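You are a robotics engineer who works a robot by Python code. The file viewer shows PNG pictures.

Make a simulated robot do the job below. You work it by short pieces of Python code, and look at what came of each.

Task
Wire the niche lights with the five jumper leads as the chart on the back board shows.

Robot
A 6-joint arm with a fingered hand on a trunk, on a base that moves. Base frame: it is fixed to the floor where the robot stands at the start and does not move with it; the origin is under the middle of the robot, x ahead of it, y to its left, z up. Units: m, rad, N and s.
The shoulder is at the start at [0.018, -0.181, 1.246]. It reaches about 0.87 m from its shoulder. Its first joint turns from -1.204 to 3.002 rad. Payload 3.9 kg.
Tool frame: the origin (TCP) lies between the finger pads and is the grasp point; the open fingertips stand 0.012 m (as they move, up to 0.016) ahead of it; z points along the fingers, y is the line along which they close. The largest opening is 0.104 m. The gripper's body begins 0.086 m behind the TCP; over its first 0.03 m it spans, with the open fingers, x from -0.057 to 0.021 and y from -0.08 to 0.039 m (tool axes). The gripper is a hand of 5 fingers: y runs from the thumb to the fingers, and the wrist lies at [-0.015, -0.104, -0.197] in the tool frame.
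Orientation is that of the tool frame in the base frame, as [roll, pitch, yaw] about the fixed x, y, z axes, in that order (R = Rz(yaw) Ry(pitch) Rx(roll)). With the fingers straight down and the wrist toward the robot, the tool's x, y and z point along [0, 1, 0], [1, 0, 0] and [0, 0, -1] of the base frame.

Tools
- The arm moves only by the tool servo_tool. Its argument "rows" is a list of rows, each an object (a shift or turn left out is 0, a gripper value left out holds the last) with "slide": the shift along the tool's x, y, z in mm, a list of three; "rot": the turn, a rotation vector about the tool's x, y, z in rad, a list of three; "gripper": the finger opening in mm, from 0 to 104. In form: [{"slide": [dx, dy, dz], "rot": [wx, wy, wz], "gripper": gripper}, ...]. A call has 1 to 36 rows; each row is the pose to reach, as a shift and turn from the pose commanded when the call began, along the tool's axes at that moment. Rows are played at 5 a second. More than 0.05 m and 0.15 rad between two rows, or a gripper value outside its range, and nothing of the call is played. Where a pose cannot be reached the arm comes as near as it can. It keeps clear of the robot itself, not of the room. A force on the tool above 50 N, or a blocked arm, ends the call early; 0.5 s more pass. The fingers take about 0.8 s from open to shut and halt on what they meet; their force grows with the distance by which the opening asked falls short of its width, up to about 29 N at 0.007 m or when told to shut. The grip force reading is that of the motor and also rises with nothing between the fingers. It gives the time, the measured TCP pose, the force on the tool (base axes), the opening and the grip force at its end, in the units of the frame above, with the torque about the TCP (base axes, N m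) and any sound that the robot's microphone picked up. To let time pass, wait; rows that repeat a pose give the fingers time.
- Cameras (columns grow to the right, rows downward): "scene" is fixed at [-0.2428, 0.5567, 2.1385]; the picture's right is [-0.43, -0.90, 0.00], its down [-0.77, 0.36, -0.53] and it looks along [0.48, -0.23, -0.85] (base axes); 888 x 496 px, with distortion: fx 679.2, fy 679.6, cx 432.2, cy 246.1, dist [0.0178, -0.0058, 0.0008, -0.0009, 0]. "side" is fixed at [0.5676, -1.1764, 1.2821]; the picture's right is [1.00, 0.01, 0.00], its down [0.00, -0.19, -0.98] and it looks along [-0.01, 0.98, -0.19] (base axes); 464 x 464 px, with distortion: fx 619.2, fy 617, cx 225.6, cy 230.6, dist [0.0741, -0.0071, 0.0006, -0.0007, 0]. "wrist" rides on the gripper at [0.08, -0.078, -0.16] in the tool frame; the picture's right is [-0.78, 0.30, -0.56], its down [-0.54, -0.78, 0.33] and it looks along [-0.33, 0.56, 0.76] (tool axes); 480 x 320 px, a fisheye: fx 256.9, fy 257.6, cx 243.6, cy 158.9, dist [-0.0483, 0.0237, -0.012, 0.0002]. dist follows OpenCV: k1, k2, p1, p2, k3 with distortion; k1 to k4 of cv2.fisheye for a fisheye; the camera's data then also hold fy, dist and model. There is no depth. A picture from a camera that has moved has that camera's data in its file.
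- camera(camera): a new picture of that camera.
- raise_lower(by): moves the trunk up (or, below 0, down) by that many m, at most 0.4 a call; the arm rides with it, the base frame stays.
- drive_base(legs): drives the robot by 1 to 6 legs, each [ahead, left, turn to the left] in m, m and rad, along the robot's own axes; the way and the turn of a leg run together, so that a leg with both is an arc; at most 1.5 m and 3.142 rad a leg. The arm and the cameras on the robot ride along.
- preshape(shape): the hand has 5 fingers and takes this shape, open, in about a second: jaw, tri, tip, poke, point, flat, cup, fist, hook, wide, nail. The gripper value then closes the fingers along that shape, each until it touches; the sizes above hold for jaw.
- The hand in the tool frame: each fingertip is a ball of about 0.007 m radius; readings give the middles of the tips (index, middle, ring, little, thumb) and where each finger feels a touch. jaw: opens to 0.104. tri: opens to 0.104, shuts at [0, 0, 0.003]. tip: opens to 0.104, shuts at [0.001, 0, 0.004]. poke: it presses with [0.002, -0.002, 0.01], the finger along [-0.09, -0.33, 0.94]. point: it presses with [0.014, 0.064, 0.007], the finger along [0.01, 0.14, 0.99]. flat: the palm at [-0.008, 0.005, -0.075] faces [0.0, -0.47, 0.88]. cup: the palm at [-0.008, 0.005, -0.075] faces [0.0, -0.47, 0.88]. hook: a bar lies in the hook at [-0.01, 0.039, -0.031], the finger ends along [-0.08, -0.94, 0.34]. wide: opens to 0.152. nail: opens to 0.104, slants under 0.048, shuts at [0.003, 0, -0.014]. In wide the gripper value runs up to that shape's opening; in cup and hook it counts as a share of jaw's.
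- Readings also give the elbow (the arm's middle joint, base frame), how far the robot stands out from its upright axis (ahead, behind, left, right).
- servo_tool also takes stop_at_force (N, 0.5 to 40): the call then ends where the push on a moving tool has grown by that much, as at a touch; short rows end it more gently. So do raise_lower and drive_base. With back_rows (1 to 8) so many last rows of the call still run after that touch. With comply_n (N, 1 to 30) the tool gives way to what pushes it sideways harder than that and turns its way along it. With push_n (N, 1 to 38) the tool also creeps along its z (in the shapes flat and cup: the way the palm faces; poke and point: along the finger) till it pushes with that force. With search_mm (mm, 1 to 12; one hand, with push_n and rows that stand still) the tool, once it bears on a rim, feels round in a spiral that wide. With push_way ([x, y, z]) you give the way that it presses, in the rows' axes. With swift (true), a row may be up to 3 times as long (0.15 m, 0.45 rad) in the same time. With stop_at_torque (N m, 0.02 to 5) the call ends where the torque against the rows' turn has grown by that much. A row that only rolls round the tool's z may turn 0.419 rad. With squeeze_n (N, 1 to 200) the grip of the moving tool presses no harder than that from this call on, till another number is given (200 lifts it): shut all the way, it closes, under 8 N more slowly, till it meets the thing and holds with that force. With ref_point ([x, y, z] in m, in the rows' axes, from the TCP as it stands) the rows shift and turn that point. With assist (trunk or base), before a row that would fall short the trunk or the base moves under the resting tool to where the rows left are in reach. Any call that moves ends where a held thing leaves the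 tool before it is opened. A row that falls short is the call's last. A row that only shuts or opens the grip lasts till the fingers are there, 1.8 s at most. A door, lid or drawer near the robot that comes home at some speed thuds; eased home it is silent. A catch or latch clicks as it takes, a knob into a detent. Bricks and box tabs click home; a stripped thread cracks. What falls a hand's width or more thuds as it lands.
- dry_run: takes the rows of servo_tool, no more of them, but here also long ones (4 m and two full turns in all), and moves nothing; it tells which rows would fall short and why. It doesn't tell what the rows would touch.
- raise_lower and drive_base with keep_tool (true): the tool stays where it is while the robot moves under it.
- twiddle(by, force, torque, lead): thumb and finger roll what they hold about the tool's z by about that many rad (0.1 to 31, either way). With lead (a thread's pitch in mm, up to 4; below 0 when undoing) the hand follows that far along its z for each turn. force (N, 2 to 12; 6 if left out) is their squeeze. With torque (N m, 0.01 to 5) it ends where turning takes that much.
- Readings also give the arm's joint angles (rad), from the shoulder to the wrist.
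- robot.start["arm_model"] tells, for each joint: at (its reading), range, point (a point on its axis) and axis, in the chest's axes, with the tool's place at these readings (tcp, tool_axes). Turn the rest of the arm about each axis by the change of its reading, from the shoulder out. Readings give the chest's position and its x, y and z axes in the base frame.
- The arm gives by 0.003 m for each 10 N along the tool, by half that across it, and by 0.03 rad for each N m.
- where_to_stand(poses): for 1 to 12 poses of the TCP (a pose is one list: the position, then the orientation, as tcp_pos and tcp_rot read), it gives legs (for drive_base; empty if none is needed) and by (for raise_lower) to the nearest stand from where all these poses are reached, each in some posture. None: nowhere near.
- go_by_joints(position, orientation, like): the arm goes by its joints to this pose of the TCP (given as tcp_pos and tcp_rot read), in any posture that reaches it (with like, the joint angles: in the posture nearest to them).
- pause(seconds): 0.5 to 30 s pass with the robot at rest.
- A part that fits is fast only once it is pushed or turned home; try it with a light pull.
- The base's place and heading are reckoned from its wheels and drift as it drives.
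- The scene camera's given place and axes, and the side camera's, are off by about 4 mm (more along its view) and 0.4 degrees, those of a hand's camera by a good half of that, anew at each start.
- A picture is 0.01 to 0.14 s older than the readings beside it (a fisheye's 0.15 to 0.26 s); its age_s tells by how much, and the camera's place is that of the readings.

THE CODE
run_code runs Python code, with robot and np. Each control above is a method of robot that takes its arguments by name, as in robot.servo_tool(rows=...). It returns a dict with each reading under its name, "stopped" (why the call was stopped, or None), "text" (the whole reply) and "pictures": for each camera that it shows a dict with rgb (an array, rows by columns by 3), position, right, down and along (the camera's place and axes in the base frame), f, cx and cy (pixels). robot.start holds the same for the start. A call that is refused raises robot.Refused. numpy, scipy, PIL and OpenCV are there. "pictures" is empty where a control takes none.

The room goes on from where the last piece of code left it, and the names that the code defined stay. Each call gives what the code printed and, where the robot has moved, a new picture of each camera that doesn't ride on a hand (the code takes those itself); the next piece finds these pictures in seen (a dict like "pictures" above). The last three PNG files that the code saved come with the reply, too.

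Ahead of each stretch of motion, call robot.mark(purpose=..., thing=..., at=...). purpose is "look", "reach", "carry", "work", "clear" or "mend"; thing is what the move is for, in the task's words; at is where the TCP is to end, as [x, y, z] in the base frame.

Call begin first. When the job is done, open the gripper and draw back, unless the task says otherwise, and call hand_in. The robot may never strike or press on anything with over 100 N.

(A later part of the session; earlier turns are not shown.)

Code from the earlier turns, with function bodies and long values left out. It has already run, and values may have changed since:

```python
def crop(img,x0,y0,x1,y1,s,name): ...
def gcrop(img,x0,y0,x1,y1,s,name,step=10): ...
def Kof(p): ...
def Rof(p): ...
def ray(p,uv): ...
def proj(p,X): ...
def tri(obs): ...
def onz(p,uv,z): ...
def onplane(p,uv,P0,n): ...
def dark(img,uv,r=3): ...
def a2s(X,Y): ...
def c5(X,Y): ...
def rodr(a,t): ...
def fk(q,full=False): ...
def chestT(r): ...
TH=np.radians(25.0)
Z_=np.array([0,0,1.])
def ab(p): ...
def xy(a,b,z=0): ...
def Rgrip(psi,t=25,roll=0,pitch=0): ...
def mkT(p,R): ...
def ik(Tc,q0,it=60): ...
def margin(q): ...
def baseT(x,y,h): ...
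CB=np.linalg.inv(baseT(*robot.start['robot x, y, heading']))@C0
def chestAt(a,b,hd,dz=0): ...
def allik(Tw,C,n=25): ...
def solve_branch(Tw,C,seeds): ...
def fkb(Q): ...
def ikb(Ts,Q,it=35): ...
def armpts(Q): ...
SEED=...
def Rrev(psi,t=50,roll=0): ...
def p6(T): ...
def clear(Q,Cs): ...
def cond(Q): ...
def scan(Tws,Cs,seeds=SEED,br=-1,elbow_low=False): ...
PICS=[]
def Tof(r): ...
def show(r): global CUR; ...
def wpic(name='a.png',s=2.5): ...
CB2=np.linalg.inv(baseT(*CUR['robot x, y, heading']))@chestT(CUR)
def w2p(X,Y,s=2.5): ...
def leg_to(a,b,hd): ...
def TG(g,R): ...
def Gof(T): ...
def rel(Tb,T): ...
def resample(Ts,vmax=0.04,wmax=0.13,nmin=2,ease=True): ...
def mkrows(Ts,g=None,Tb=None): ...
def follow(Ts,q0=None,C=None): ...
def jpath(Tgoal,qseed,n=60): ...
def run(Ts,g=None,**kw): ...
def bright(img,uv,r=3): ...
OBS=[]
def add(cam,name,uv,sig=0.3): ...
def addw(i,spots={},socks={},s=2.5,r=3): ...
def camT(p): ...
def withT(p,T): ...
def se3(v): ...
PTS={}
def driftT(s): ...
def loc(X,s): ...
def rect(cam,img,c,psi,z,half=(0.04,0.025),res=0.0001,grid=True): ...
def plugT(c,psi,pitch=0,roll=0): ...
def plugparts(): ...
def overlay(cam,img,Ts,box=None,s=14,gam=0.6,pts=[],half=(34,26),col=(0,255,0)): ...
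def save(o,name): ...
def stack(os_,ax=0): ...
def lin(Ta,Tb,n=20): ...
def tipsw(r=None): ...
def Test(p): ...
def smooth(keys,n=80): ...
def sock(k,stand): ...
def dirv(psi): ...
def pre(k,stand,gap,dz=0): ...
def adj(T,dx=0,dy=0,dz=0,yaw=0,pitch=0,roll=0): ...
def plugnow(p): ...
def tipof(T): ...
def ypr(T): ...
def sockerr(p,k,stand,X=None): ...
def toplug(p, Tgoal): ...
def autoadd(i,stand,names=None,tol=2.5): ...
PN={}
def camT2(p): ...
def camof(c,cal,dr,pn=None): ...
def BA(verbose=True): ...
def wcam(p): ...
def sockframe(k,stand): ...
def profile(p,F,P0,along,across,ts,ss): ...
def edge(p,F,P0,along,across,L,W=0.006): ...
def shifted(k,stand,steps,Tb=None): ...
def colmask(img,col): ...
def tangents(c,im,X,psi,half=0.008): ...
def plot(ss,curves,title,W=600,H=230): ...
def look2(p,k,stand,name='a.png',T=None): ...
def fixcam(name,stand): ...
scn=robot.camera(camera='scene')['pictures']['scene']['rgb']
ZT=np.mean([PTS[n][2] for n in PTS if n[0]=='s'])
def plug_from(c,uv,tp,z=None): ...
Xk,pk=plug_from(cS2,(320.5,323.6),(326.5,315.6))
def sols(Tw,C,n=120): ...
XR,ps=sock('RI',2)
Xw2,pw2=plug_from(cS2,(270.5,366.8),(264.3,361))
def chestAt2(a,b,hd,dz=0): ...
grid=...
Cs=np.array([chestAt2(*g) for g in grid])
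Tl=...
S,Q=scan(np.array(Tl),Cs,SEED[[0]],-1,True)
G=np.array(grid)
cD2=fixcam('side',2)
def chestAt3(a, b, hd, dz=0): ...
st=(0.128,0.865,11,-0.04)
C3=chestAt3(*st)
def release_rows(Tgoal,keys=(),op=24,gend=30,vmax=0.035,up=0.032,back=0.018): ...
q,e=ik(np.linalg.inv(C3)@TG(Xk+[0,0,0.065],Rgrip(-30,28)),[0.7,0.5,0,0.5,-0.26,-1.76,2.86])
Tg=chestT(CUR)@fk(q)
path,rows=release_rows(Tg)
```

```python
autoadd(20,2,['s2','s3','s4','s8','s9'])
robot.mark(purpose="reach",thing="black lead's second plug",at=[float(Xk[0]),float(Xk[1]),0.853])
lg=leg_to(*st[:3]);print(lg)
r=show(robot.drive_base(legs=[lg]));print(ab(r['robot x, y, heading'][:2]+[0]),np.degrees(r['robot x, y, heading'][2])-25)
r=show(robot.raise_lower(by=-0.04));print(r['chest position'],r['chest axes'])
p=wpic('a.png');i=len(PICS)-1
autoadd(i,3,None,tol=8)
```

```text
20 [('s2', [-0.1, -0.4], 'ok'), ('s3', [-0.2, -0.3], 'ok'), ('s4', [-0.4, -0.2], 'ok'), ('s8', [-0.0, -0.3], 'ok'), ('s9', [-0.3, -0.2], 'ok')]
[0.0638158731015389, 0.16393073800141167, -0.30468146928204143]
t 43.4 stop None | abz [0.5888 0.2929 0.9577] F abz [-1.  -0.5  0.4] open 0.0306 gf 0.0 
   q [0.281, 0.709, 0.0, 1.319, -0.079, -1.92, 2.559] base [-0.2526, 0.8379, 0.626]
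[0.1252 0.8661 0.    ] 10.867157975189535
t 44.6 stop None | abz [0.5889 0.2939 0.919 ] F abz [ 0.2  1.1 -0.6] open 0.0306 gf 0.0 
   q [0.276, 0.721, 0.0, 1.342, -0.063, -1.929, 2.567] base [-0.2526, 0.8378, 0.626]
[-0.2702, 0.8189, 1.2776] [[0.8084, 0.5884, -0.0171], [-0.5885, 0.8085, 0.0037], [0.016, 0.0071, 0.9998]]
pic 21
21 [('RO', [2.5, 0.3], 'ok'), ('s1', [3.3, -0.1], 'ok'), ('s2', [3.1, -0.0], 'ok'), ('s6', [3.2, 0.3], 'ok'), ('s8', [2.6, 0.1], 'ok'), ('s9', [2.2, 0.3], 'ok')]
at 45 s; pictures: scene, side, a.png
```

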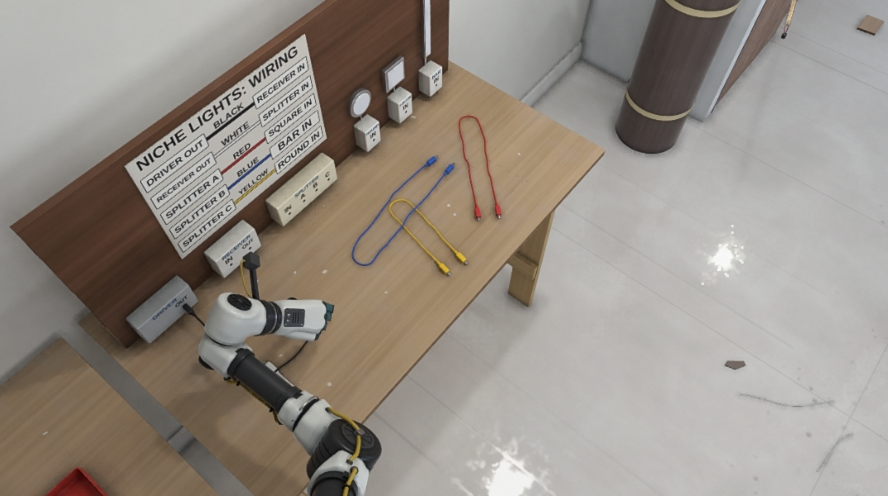

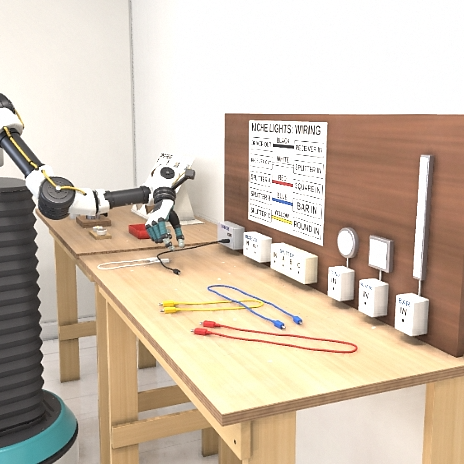

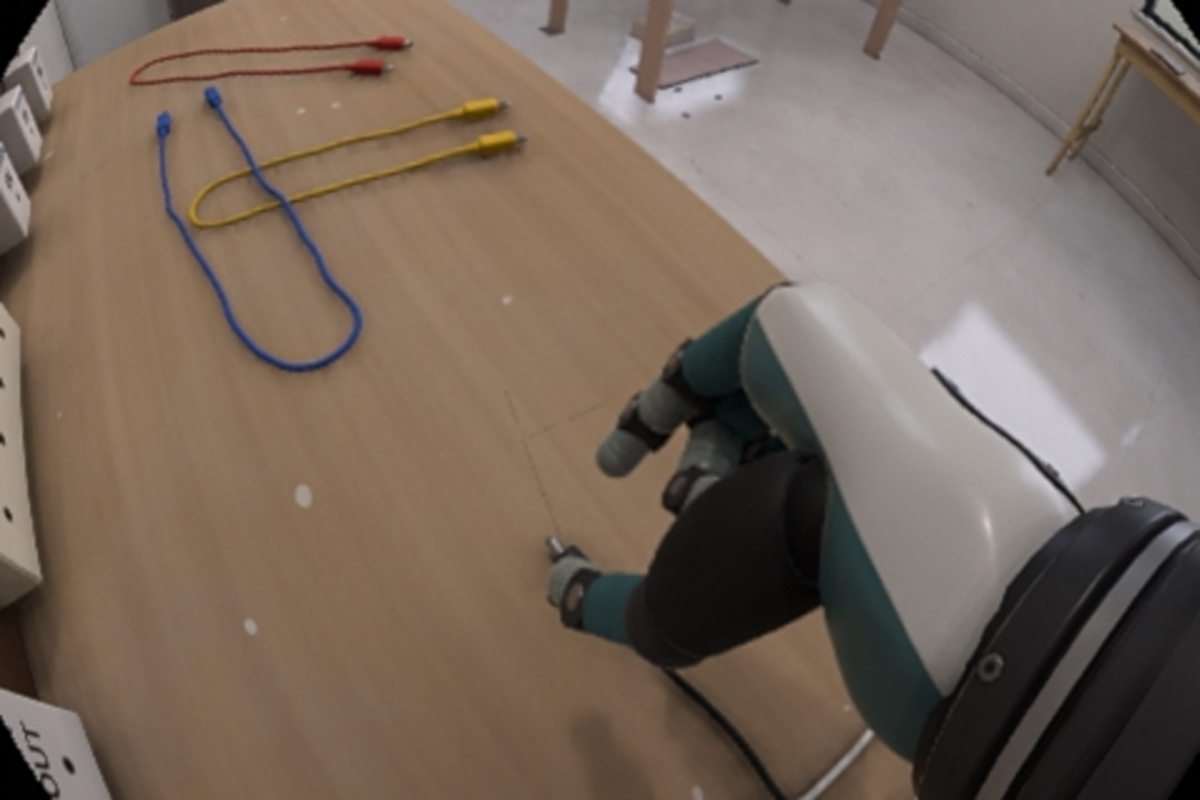

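```python
OBS[:]=[o for o in OBS if o[0] not in (9,10,11,12,13,14,15,16)]
Xk_true=(driftT(2)@np.r_[(Xk+np.array([0.4151,0.5121,0.8454]))/2,1])[:3]
J=BA(False);autoadd(21,3,None,tol=2);J=BA()
ZT=np.mean([PTS[n][2] for n in PTS if n[0]=='s']);ZA=ZT+0.006
p=PICS[21];cam=wcam(p)
Xk3=loc(Xk_true,3);print(Xk3)
c19=withT(PICS[19],np.linalg.inv(driftT(3))@driftT(2)@camT(wcam(PICS[19])))
Tk=plugT([Xk3[0],Xk3[1],ZA],-59)
save(stack([overlay(cam,p['rgb'],[Tk],s=12,half=(26,22)),overlay(c19,PICS[19]['rgb'],[Tk],s=12,half=(20,22))],1),'a.png')
save(overlay(fixcam('scene',3),scn,[Tk],s=24,half=(16,14)),'b.png')
```

```text
table z 0.839 socket z 0.884
21 []
scene rms 0.07 []; side rms 0.15 []; 0 rms 0.09 []; 1 rms 0.05 []; 2 rms 0.05 []; w0 rms 0.01 []; 3 rms 0.09 []; 5 rms 0.06 []; 6 rms 0.08 []; 8 rms 0.11 []; 20 rms 0.08 []; 21 rms 0.1 []; 
 {'w': array([-0.0016,  0.0013, -0.0003,  0.    , -0.0004, -0.0006]), 'scene': array([ 0.0021, -0.0003, -0.01  , -0.001 ,  0.0047,  0.0137]), 'side': array([ 0.0001, -0.0012,  0.0039,  0.0025,  0.0001, -0.0052])} {1: array([ 0.0055, -0.009 ,  0.0041]), 2: array([ 0.0082, -0.0173,  0.0064]), 3: array([ 0.0134, -0.0184,  0.0091])}
table z 0.839 socket z 0.884
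[0.4109 0.5123 0.8454]
at 45 s; pictures: a.png, b.png
```

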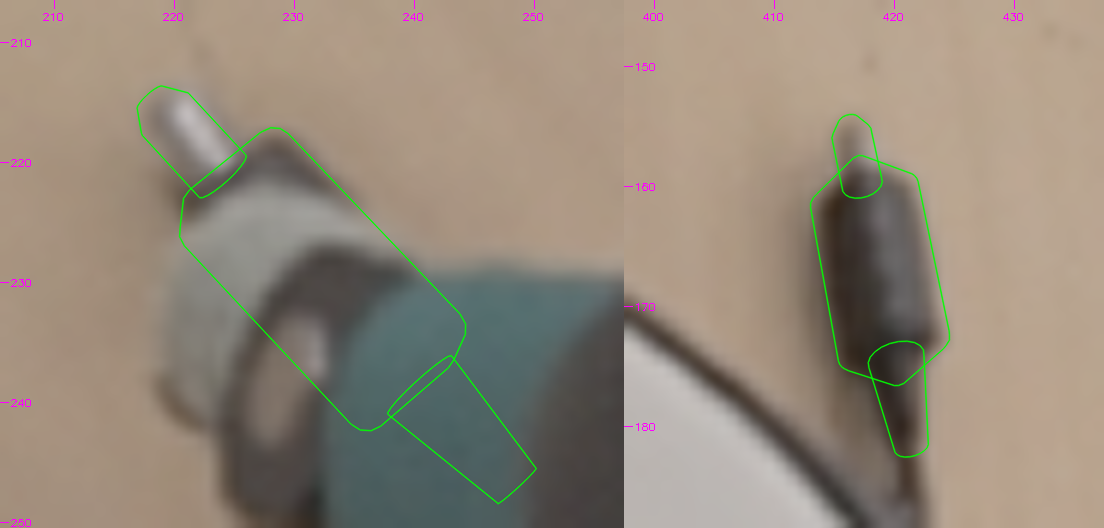

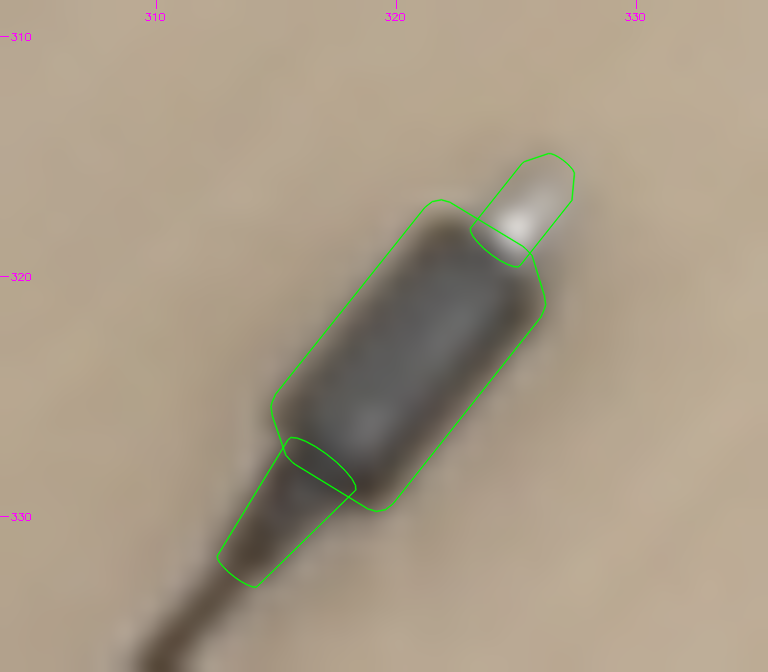

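```python
GT=np.array([0.001,-0.0015,0.0035])
def descend_path(X,psi,t=28,zc=0.8492):
    Tn=Tof(CUR);R=Rgrip(psi,t);g=lambda z:TG([X[0],X[1],z],R)
    h=Gof(Tn)[2]-zc
    top=g(zc+0.016)
    pth=resample(lin(Tn,top),vmax=0.015,wmax=0.1,ease=False)
    return pth,[g(zc+z) for z in (0.009,0.005,0.002,0,-0.002,-0.004)]
def grab(X,psi,t=28,stand=None):
    a_,b_=descend_path(X,psi,t);follow(a_+b_)
    r=run(a_+b_,(28,28),stop_at_force=2.5);print(tipsw()[[0,4]])
    return r
def close():
    r=show(robot.servo_tool(rows=[{'gripper':0}]*5));print(r['fingertips']);return r
a_,b_=descend_path(Xk3,-56);print(robot.dry_run(rows=mkrows(a_+b_))['text'])
r=grab(Xk3,-56)
p=wpic(None);autoadd(len(PICS)-1,3);cam=wcam(p)
save(overlay(cam,p['rgb'],[Tk],s=12,pts=tipsw()[[0,4]],half=(45,40)),'b.png')
```

```text
every row is in reach
fingertips at the last pose, as now bent (base frame): [[0.392, 0.498, 0.844], [0.396, 0.539, 0.884], [0.388, 0.556, 0.884], [0.382, 0.567, 0.884], [0.429, 0.524, 0.844]]
follow: err 0.0 margin 0.09 cond 0.03 self 0.101 room 0.083 maxstep 0.19 q_end [ 0.73  0.55  0.    0.49 -0.24 -1.75  2.88]
t 48.1 stop stopped in row 9: the force on the tool changed by as much as was asked; the commanded pose now lies on the row's line, as far along as the tool got | abz [0.5879 0.2892 0.8531] F abz [ 0.1 -0.2  1.2] open 0.0277 gf 0.1 
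   q [0.696, 0.56, 0.0, 0.574, -0.22, -1.796, 2.868] base [-0.2526, 0.8378, 0.626]
    ['touch: [-, -, -, -, [-0.0067, -0.0241, 0.013]]', "joints allow a turn about the tool's z of: [0.175, -4.014]", "stopped in row 9: the force on the tool changed by as much as was asked; the commanded pose now lies on the row's line, as far along as the tool got"]
   end err mm [ 0.9 -3.7  5.3] deg [0.11 0.02 0.08]
[[0.3934 0.4971 0.85  ]
 [0.4299 0.5215 0.8506]]
pic 22
22 [('s1', [-1.8, -1.3], 'ok'), ('s13', [0.3, -0.4], 'ok'), ('s6', [-1.2, -0.8], 'ok'), ('s8', [-0.2, -0.7], 'ok'), ('s9', [-0.2, -0.6], 'ok')]
at 48 s; pictures: scene, side, b.png
```

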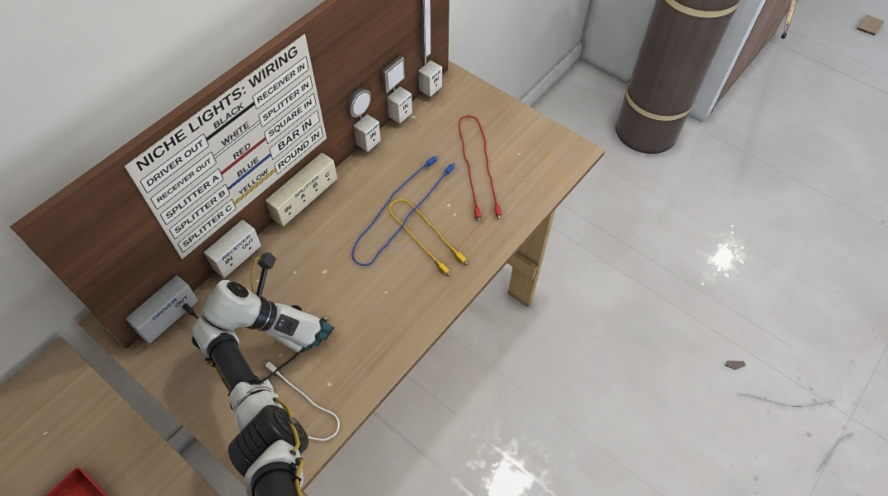

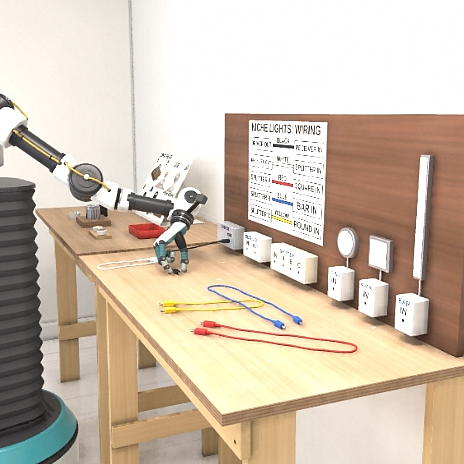

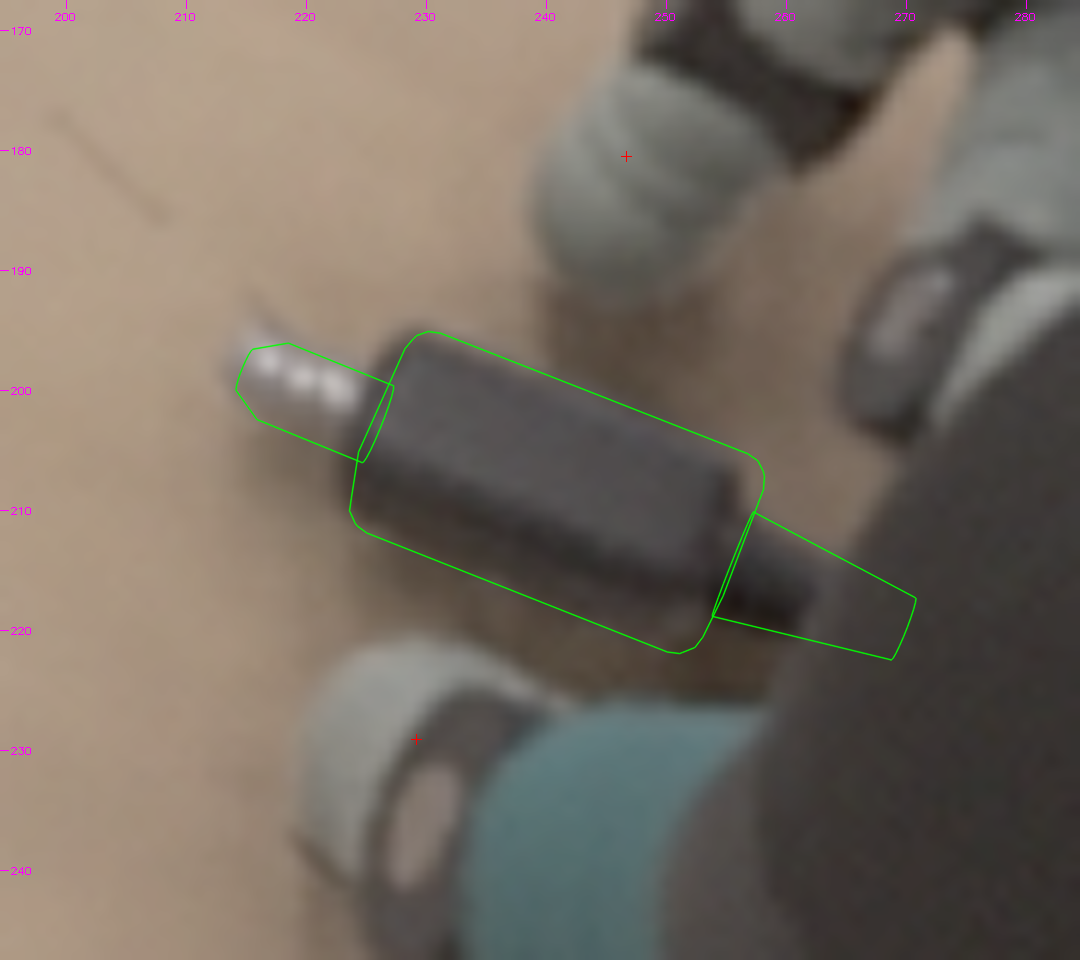

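```python
r=close()
p=wpic(None);autoadd(len(PICS)-1,3,tol=3.5);J=BA(False);cam=wcam(p)
ZT=np.mean([PTS[n][2] for n in PTS if n[0]=='s']);ZA=ZT+0.006
Tq=plugT(onz(cam,(239,207),ZT+0.007),-58)
save(overlay(cam,p['rgb'],[Tq],(203,185,268,225),16,gam=.8),'b.png')
Xw2=loc((driftT(2)@np.r_[Xw2,1])[:3],3)
XS,ps=sock('SI',3)
Tl=[TG(sock(k,3)[0]-0.008*dirv(ps),Rgrip(ps,28)) for k in ('RI','RO','SI')]+[TG(Xw2+[0,0,.004],Rgrip(22,28)),TG(Xw2+[0,0,.04],Rgrip(22,28)),TG(xy(0.6,0.44,0.85),Rgrip(60,28))]
grid=[(a,b,hd,-0.04) for a in (0.05,0.075,0.10,0.125) for b in np.arange(0.5,0.8,0.02) for hd in (10,15,20,25,30,35,40,45)]
Cs=np.array([chestAt3(*g) for g in grid]);S,Q=scan(np.array(Tl),Cs,SEED[[0]],-1,True)
for i in np.argsort(-S.min(1))[:6]: print('  ',np.round(grid[i],2),S[i].round(2))
for i in np.argsort(-S[:,:5].min(1))[:6]: print('  ',np.round(grid[i],2),S[i].round(2))
```

```text
t 50.9 stop None | abz [0.5876 0.2911 0.8528] F abz [0.7 0.8 0.5] open 0.004 gf 29.6 
   q [0.684, 0.562, 0.0, 0.59, -0.215, -1.805, 2.868] base [-0.2526, 0.8378, 0.626]
    ['mean force: [-0.07, 0.21, 0.62]', 'touch: [[0.001, 0.0045, 0.0035], -, -, -, [-0.0004, -0.0059, 0.002]]', "joints allow a turn about the tool's z of: [0.175, -3.142]"]
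[[0.002, 0.0085, 0.0035], [-0.0091, -0.0021, -0.0591], [-0.0257, -0.0048, -0.0669], [-0.0368, -0.006, -0.0699], [-0.0014, -0.0107, 0.0022]]
pic 23
23 [('s1', [-1.3, -0.1], 'ok'), ('s5', [-2.2, 0.9], 'ok'), ('s6', [-1.0, 0.0], 'ok'), ('s8', [-0.3, -0.0], 'ok'), ('s9', [-0.5, 0.0], 'ok')]
table z 0.8386 socket z 0.8836
   [ 0.12  0.72 20.   -0.04] [0.69 0.8  0.3  0.29 0.27 0.45]
   [ 0.1   0.7  25.   -0.04] [0.72 0.73 0.24 0.32 0.21 0.46]
   [ 0.1   0.68 25.   -0.04] [0.69 0.77 0.4  0.26 0.21 0.46]
   [ 0.12  0.72 25.   -0.04] [0.68 0.77 0.4  0.32 0.21 0.37]
   [ 0.12  0.68 25.   -0.04] [0.62 0.7  0.58 0.24 0.2  0.4 ]
   [ 0.12  0.7  25.   -0.04] [0.65 0.74 0.5  0.31 0.2  0.41]
   [ 0.12  0.72 20.   -0.04] [0.69 0.8  0.3  0.29 0.27 0.45]
   [ 0.12  0.74 25.   -0.04] [0.72 0.73 0.24 0.34 0.23 0.01]
   [ 0.1   0.7  25.   -0.04] [0.72 0.73 0.24 0.32 0.21 0.46]
   [ 0.1   0.68 25.   -0.04] [0.69 0.77 0.4  0.26 0.21 0.46]
   [ 0.12  0.72 25.   -0.04] [0.68 0.77 0.4  0.32 0.21 0.37]
   [ 0.12  0.68 25.   -0.04] [0.62 0.7  0.58 0.24 0.2  0.4 ]
at 51 s; pictures: scene, side, b.png
```

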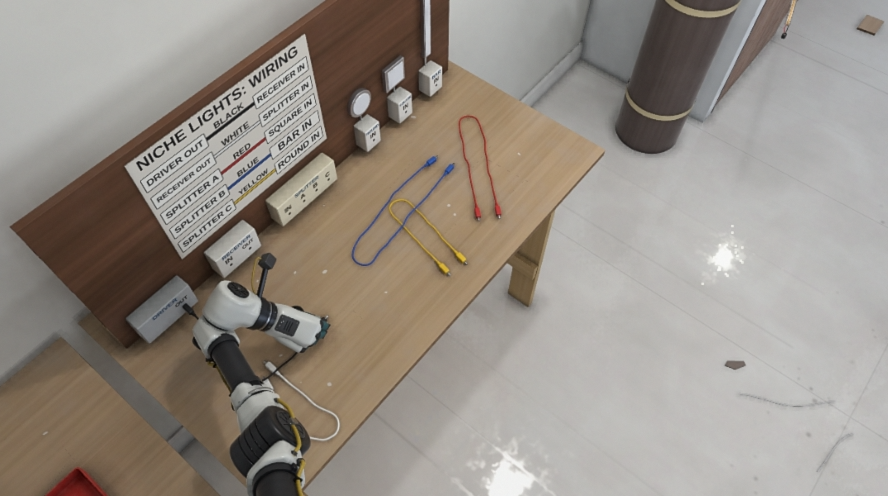

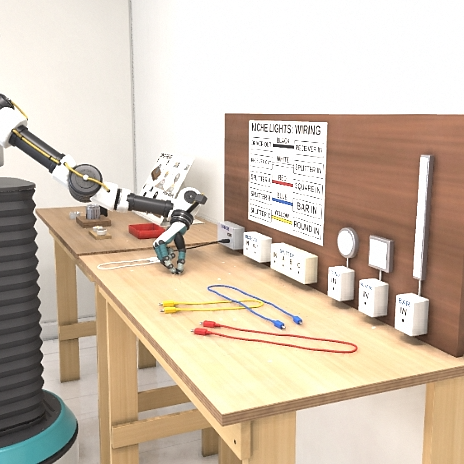

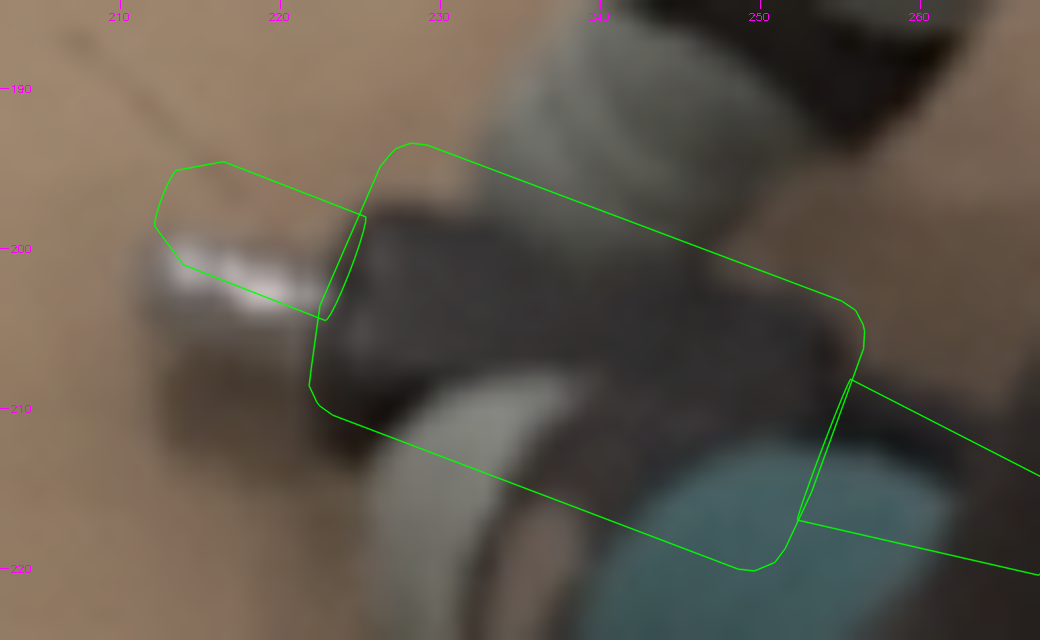

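```python
Tq=plugT(onz(cam,(238.2,207.2),ZT+0.007),-49)
HC=np.linalg.inv(camT(cam))@Tq
st=(0.122,0.70,24,-0.04)
def chestmoved(a,b,hd):
    p_=xy(a,b);return baseT(p_[0],p_[1],TH+np.radians(hd))@np.linalg.inv(baseT(*CUR['robot x, y, heading']))@chestT(CUR)
C4=chestmoved(*st[:3])
Tpre=toplug(p,pre('RI',3,0.065,0.004))
Tg=chestT(CUR)@np.linalg.inv(C4)@Tpre;print(ab(Tg[:3,3]),ab(Tpre[:3,3]))
Tn=Tof(CUR);k1=Tn.copy();k1[2,3]+=0.02;k1[:3,:3]=rodr(Z_,np.radians(4))@k1[:3,:3]
path=resample(smooth([Tn,k1,Tg]),vmax=0.02);follow(path)
robot.mark(purpose="carry",thing="black lead's second plug to RECEIVER IN",at=[float(x) for x in toplug(p,pre('RI',3,0))[:3,3]])
r=run(path);print(r['fingertips'])
p=wpic('a.png');cam=wcam(p);autoadd(len(PICS)-1,3)
save(overlay(cam,p['rgb'],[plugnow(p)],(203,185,268,225),16,gam=.8),'b.png')
```

```text
[0.6327 0.3565 0.8948] [0.732  0.3191 0.8948]
follow: err 0.0 margin 0.13 cond 0.042 self 0.099 room 0.097 maxstep 0.19 q_end [ 0.1   0.67  0.    1.55 -0.12 -1.61  2.24]
t 55.3 stop None | abz [0.6319 0.3557 0.8965] F abz [ 0.3  0.5 -0.1] open 0.003 gf 28.9 
   q [0.099, 0.667, 0.0, 1.569, -0.129, -1.635, 2.243] base [-0.2526, 0.8378, 0.626]
    ['touch: [[-0.0002, 0.0042, 0.0023], -, -, -, [-0.0048, -0.0075, 0.0025]]', "joints allow a turn about the tool's z of: [1.047, -1.571]"]
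   end err mm [-0.7 -0.8  1.7] deg [-0.27 -0.11 -0.06]
[[0.0022, 0.0065, 0.0041], [-0.0091, -0.0021, -0.0591], [-0.0257, -0.0048, -0.0669], [-0.0375, -0.0048, -0.0697], [-0.0072, -0.011, 0.0019]]
pic 24
24 [('A', [-0.2, -0.1], 'ok'), ('B', [-0.1, -0.1], 'ok'), ('C', [-0.2, 0.1], 'ok'), ('RI', [0.1, -0.6], 'ok'), ('RO', [0.1, -0.4], 'ok'), ('SI', [-0.3, -0.4], 'ok'), ('s1', [-0.4, -0.5], 'ok'), ('s2', [-0.2, -0.5], 'ok'), ('s3', [-0.3, -0.5], 'ok'), ('s4', [-0.2, -0.8], 'ok'), ('s5', [-0.5, -1.0], 'ok'), ('s6', [-0.5, -0.5], 'ok'), ('s8', [-0.6, -0.3], 'ok'), ('s9', [-0.4, -0.1], 'ok')]
at 56 s; pictures: scene, side, a.png, b.png
```

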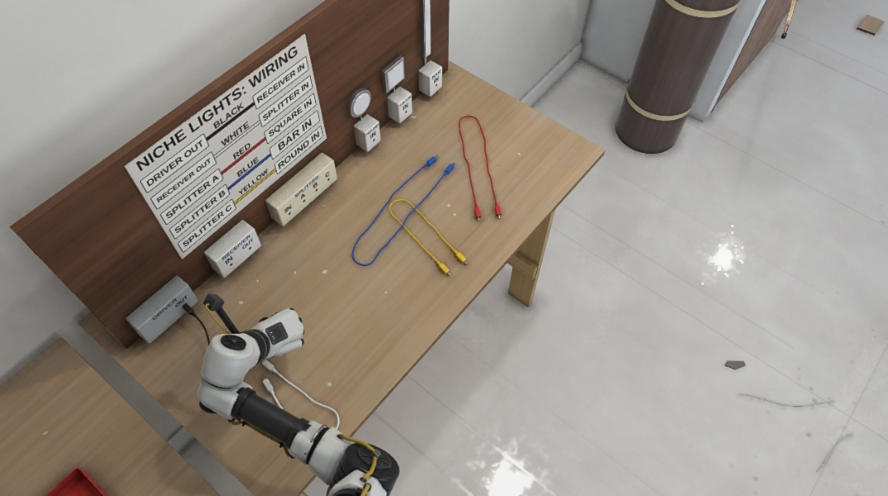

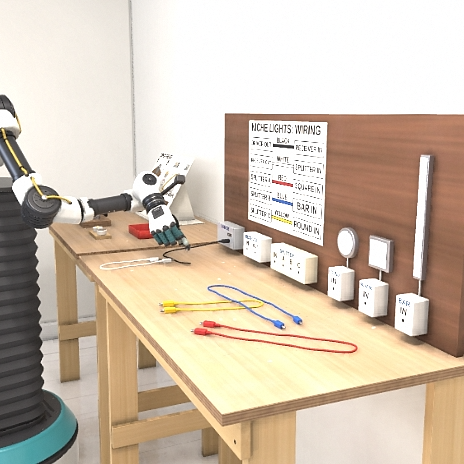

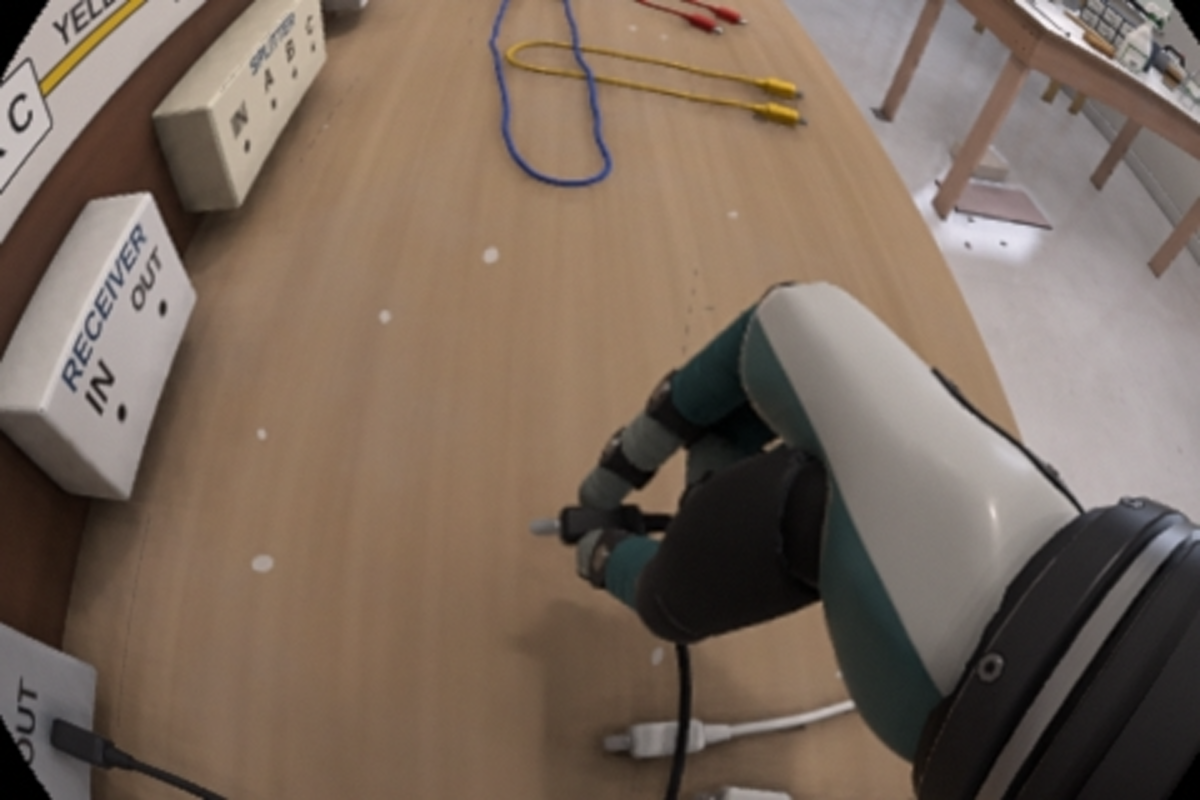

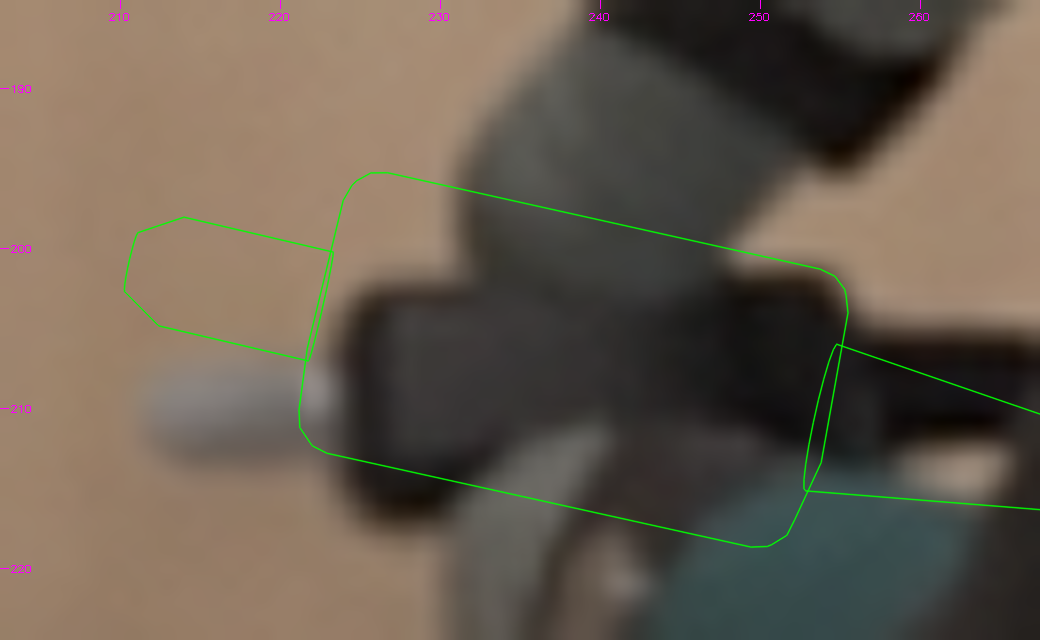

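```python
r=show(robot.servo_tool(rows=[{'gripper':0}]*3,squeeze_n=10));print(r['fingertips'])
p=wpic(None);cam=wcam(p)
save(overlay(cam,p['rgb'],[plugnow(p)],(203,185,268,225),16,gam=.8),'b.png')
```

```text
t 56.7 stop stopped in row 1: the held thing left the tool; the commanded pose is now the measured one | abz [0.6317 0.3557 0.8964] F abz [-0.2  0.9  0.4] open 0.0 gf 10.1 
   q [0.099, 0.667, 0.0, 1.569, -0.129, -1.635, 2.243] base [-0.2526, 0.8378, 0.626]
    ['mean force: [-0.16, 0.06, -0.26]', "joints allow a turn about the tool's z of: [1.047, -1.571]", 'stopped in row 1: the held thing left the tool; the commanded pose is now the measured one']
[[0.0023, 0.0012, 0.0028], [-0.0096, -0.0038, -0.0468], [-0.0248, -0.0072, -0.0553], [-0.0361, -0.0078, -0.0626], [0.0136, 0.0034, 0.0003]]
pic 25
at 57 s; pictures: scene, side, b.png
```

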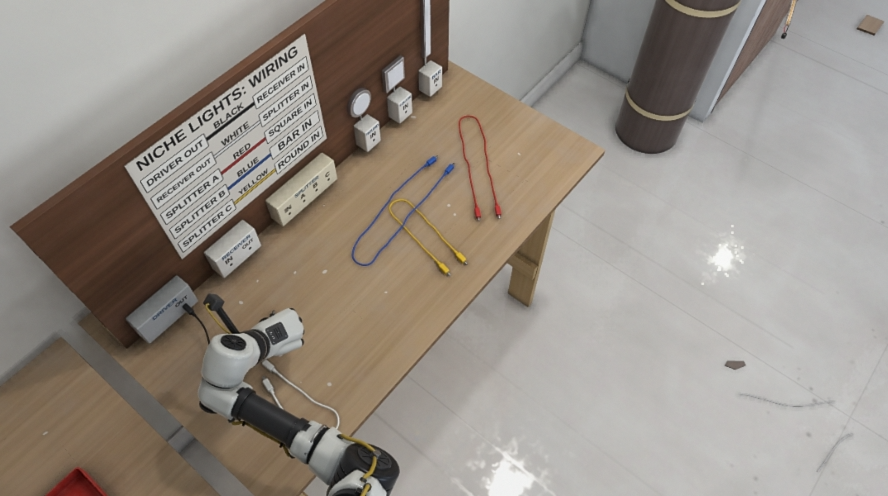

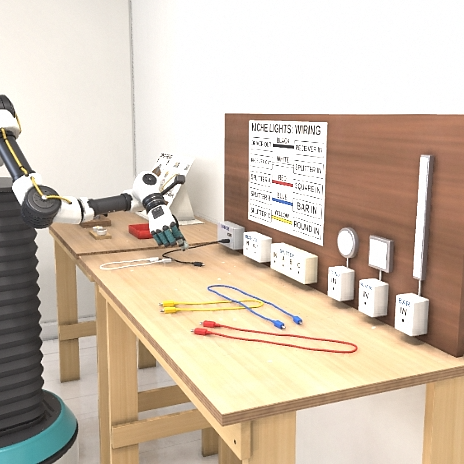

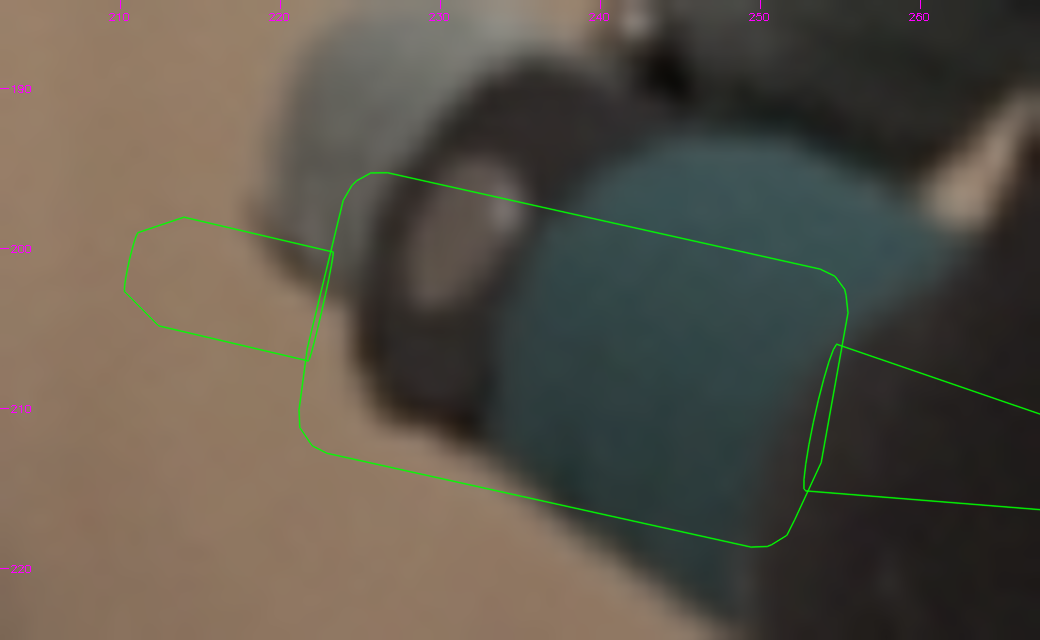

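```python
robot.mark(purpose="mend",thing="black lead's second plug, fallen on the table",at=[float(x) for x in xy(0.64,0.33,0.853)])
r=show(robot.preshape(shape="nail"));print(r['text'])
p=wpic('a.png');cam=wcam(p);autoadd(len(PICS)-1,3)
sdn=robot.camera(camera='side')['pictures']['side']['rgb'];gcrop(sdn,130,200,250,290,9,'b.png')
```

```text
t 58.1 stop None | abz [0.6317 0.3557 0.8965] F abz [0.  0.  0.4] open 0.0955 gf 0.1 
   q [0.099, 0.667, 0.0, 1.569, -0.129, -1.635, 2.243] base [-0.2526, 0.8378, 0.626]
time_s: 58.1
tcp_pos: [0.4222, 0.5894, 0.8965]
tcp_rot: [3.139, -0.487, 0.062]
wrist_force: [0.0, 0.0, 0.4]
wrist_torque: [0.01, 0.02, 0.03]
opening: 0.0955
gripper_force: 0.1
shape: nail
fingertips: [[0.0002, 0.0564, 0.0034], [-0.0081, -0.0047, -0.0482], [-0.0243, -0.0072, -0.0559], [-0.0359, -0.0084, -0.0625], [0.0007, -0.051, 0.0038]]
joint angles: [0.099, 0.667, 0.0, 1.569, -0.129, -1.635, 2.243]
elbow: [0.029, 0.5646, 1.0229]
trunk travel left (down, up): [-0.381, 0.076]
robot x, y, heading: [-0.2526, 0.8378, 0.626]
stands out: [0.442, 0.312, 0.29, 0.657]
chest position: [-0.2706, 0.8198, 1.2769]
chest axes: [[0.8084, 0.5884, -0.0171], [-0.5885, 0.8085, 0.0036], [0.0159, 0.0071, 0.9998]]
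pic 26
26 [('A', [-0.3, -0.2], 'ok'), ('B', [-0.1, -0.1], 'ok'), ('C', [-0.2, 0.0], 'ok'), ('RI', [-0.0, -0.6], 'ok'), ('RO', [-0.0, -0.4], 'ok'), ('SI', [-0.3, -0.4], 'ok'), ('s1', [-0.3, -0.5], 'ok'), ('s2', [-0.3, -0.5], 'ok'), ('s3', [-0.3, -0.5], 'ok'), ('s4', [-0.2, -0.9], 'ok'), ('s6', [-0.6, -0.5], 'ok'), ('s8', [-0.6, -0.3], 'ok'), ('s9', [-0.5, -0.1], 'ok')]
at 60 s; pictures: scene, side, a.png, b.png
```

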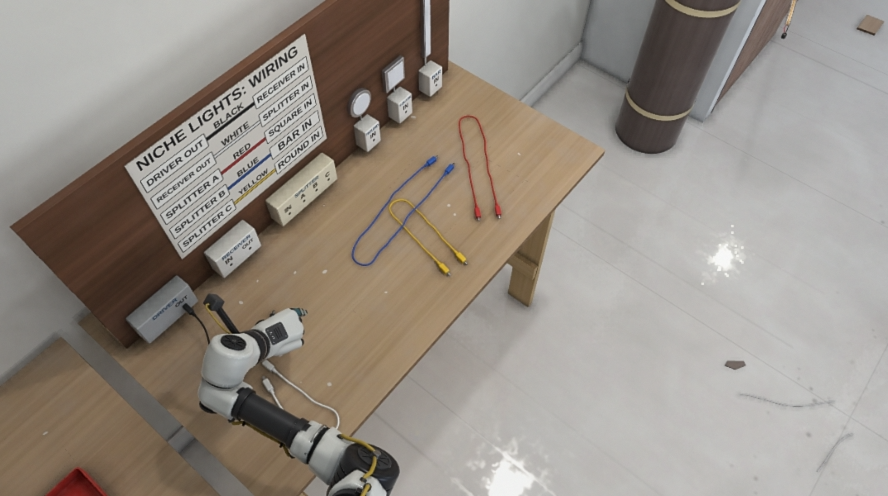

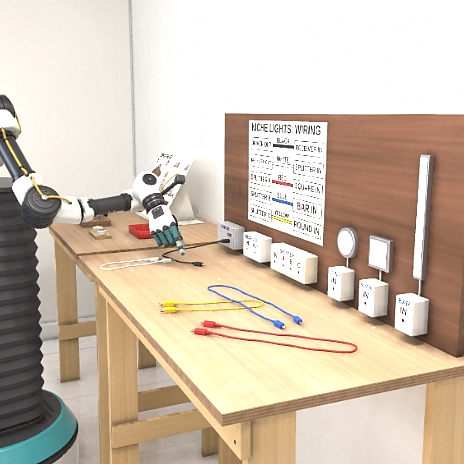

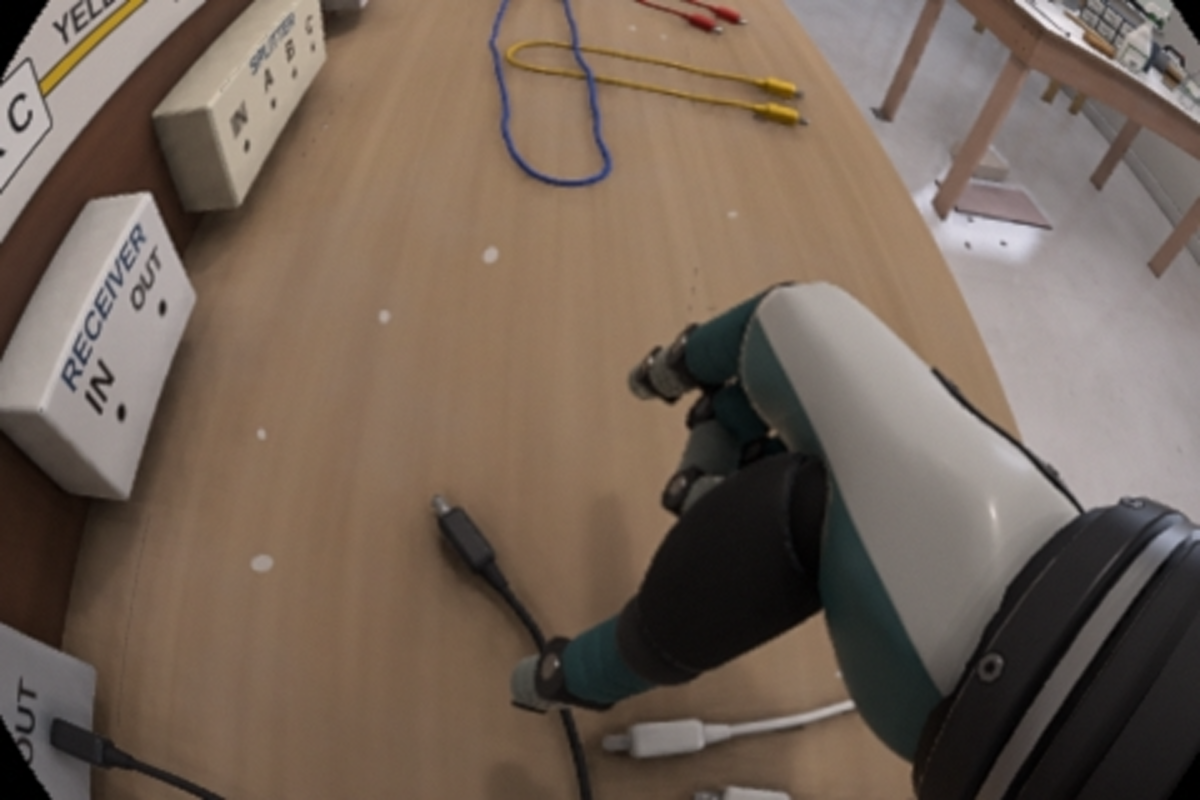

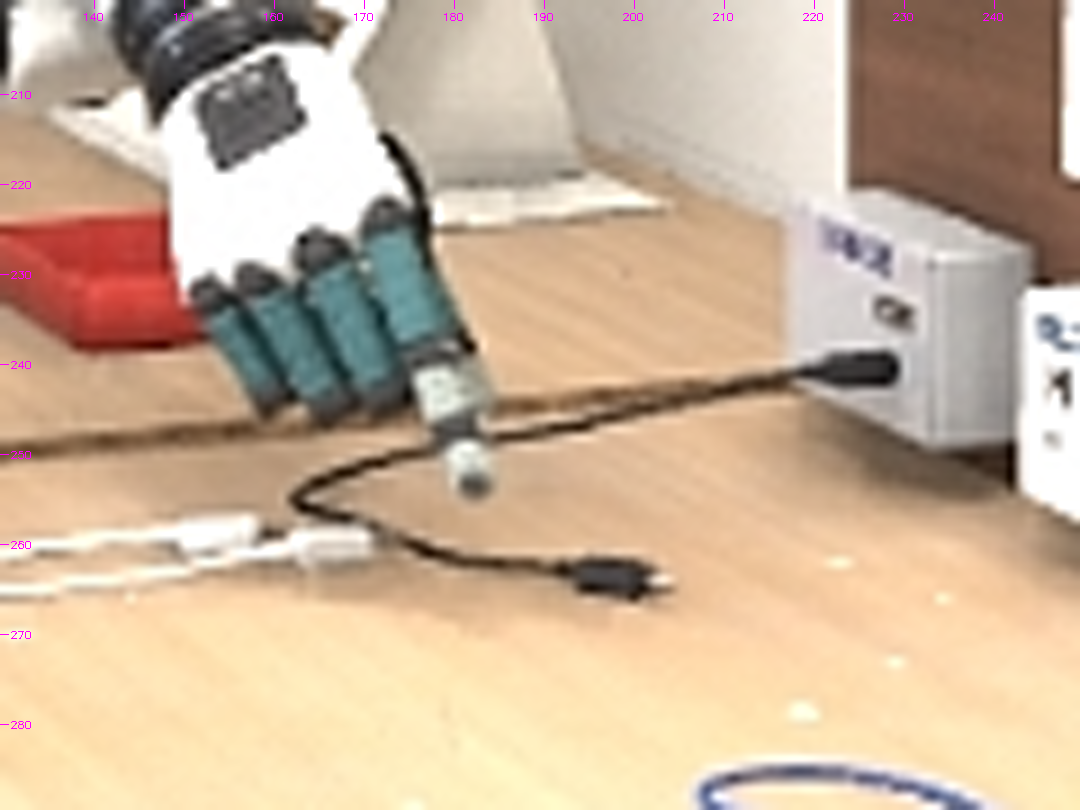

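```python
OBS[:]=[o for o in OBS if o[0] not in (26,)]
J=BA(False);PN[26]=PN[24];ZT=np.mean([PTS[n][2] for n in PTS if n[0]=='s']);ZA=ZT+0.006
p=PICS[26];cam=wcam(p)
Xk,pk=plug_from(cam,w2p(466,539),w2p(436,495));print(ab(Xk),pk)
save(overlay(cam,p['rgb'],[plugT(Xk,pk)],s=14,gam=.8,half=(30,28)),'b.png')
GT=np.array([0.002,-0.001,-0.008])
Tg=TG([Xk[0],Xk[1],ZT+0.038],Rgrip(pk,25))
path=resample(lin(Tof(CUR),Tg),vmax=0.015,wmax=0.11);follow(path)
r=run(path,(90,26));print(r['fingertips']);print(tipsw())
p=wpic('a.png');cam=wcam(p);autoadd(len(PICS)-1,3)
sdn=robot.camera(camera='side')['pictures']['side']['rgb'];gcrop(sdn,160,220,230,280,14,'c.png')
```

```text
table z 0.8388 socket z 0.8837
[0.6777 0.3456 0.8448] -30.76684286514319
follow: err 0.0 margin 0.31 cond 0.042 self 0.082 room 0.093 maxstep 0.17 q_end [ 0.78  0.45  0.    0.56 -0.4  -1.62  2.55]
t 64.3 stop None | abz [0.6789 0.3442 0.8682] F abz [-0.5  0.5  0. ] open 0.0254 gf 0.1 
   q [0.738, 0.449, 0.0, 0.649, -0.391, -1.665, 2.546] base [-0.2526, 0.8378, 0.627]
    ["joints allow a turn about the tool's z of: [0.349, -4.363]"]
   end err mm [ 1.1  0.5 -0.5] deg [ 0.31  0.15 -0.1 ]
[[0.0023, 0.0195, -0.0131], [-0.0078, -0.0038, -0.0477], [-0.0249, -0.007, -0.0554], [-0.0367, -0.0075, -0.0626], [0.0013, -0.0208, -0.0153]]
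[[0.4569 0.5838 0.881 ]
 [0.4481 0.6159 0.9081]
 [0.4336 0.6282 0.9078]
 [0.422  0.6356 0.9093]
 [0.4758 0.6195 0.8827]]
pic 27
27 [('A', [-0.2, -0.1], 'ok'), ('B', [-0.1, -0.1], 'ok'), ('RO', [-0.4, 0.2], 'ok'), ('s1', [-0.1, -0.1], 'ok'), ('s2', [-0.1, -0.1], 'ok'), ('s3', [-0.1, 0.2], 'ok'), ('s4', [-0.2, 0.3], 'ok'), ('s6', [-0.2, -0.2], 'ok')]
at 64 s; pictures: scene, side, b.png, a.png, c.png
```

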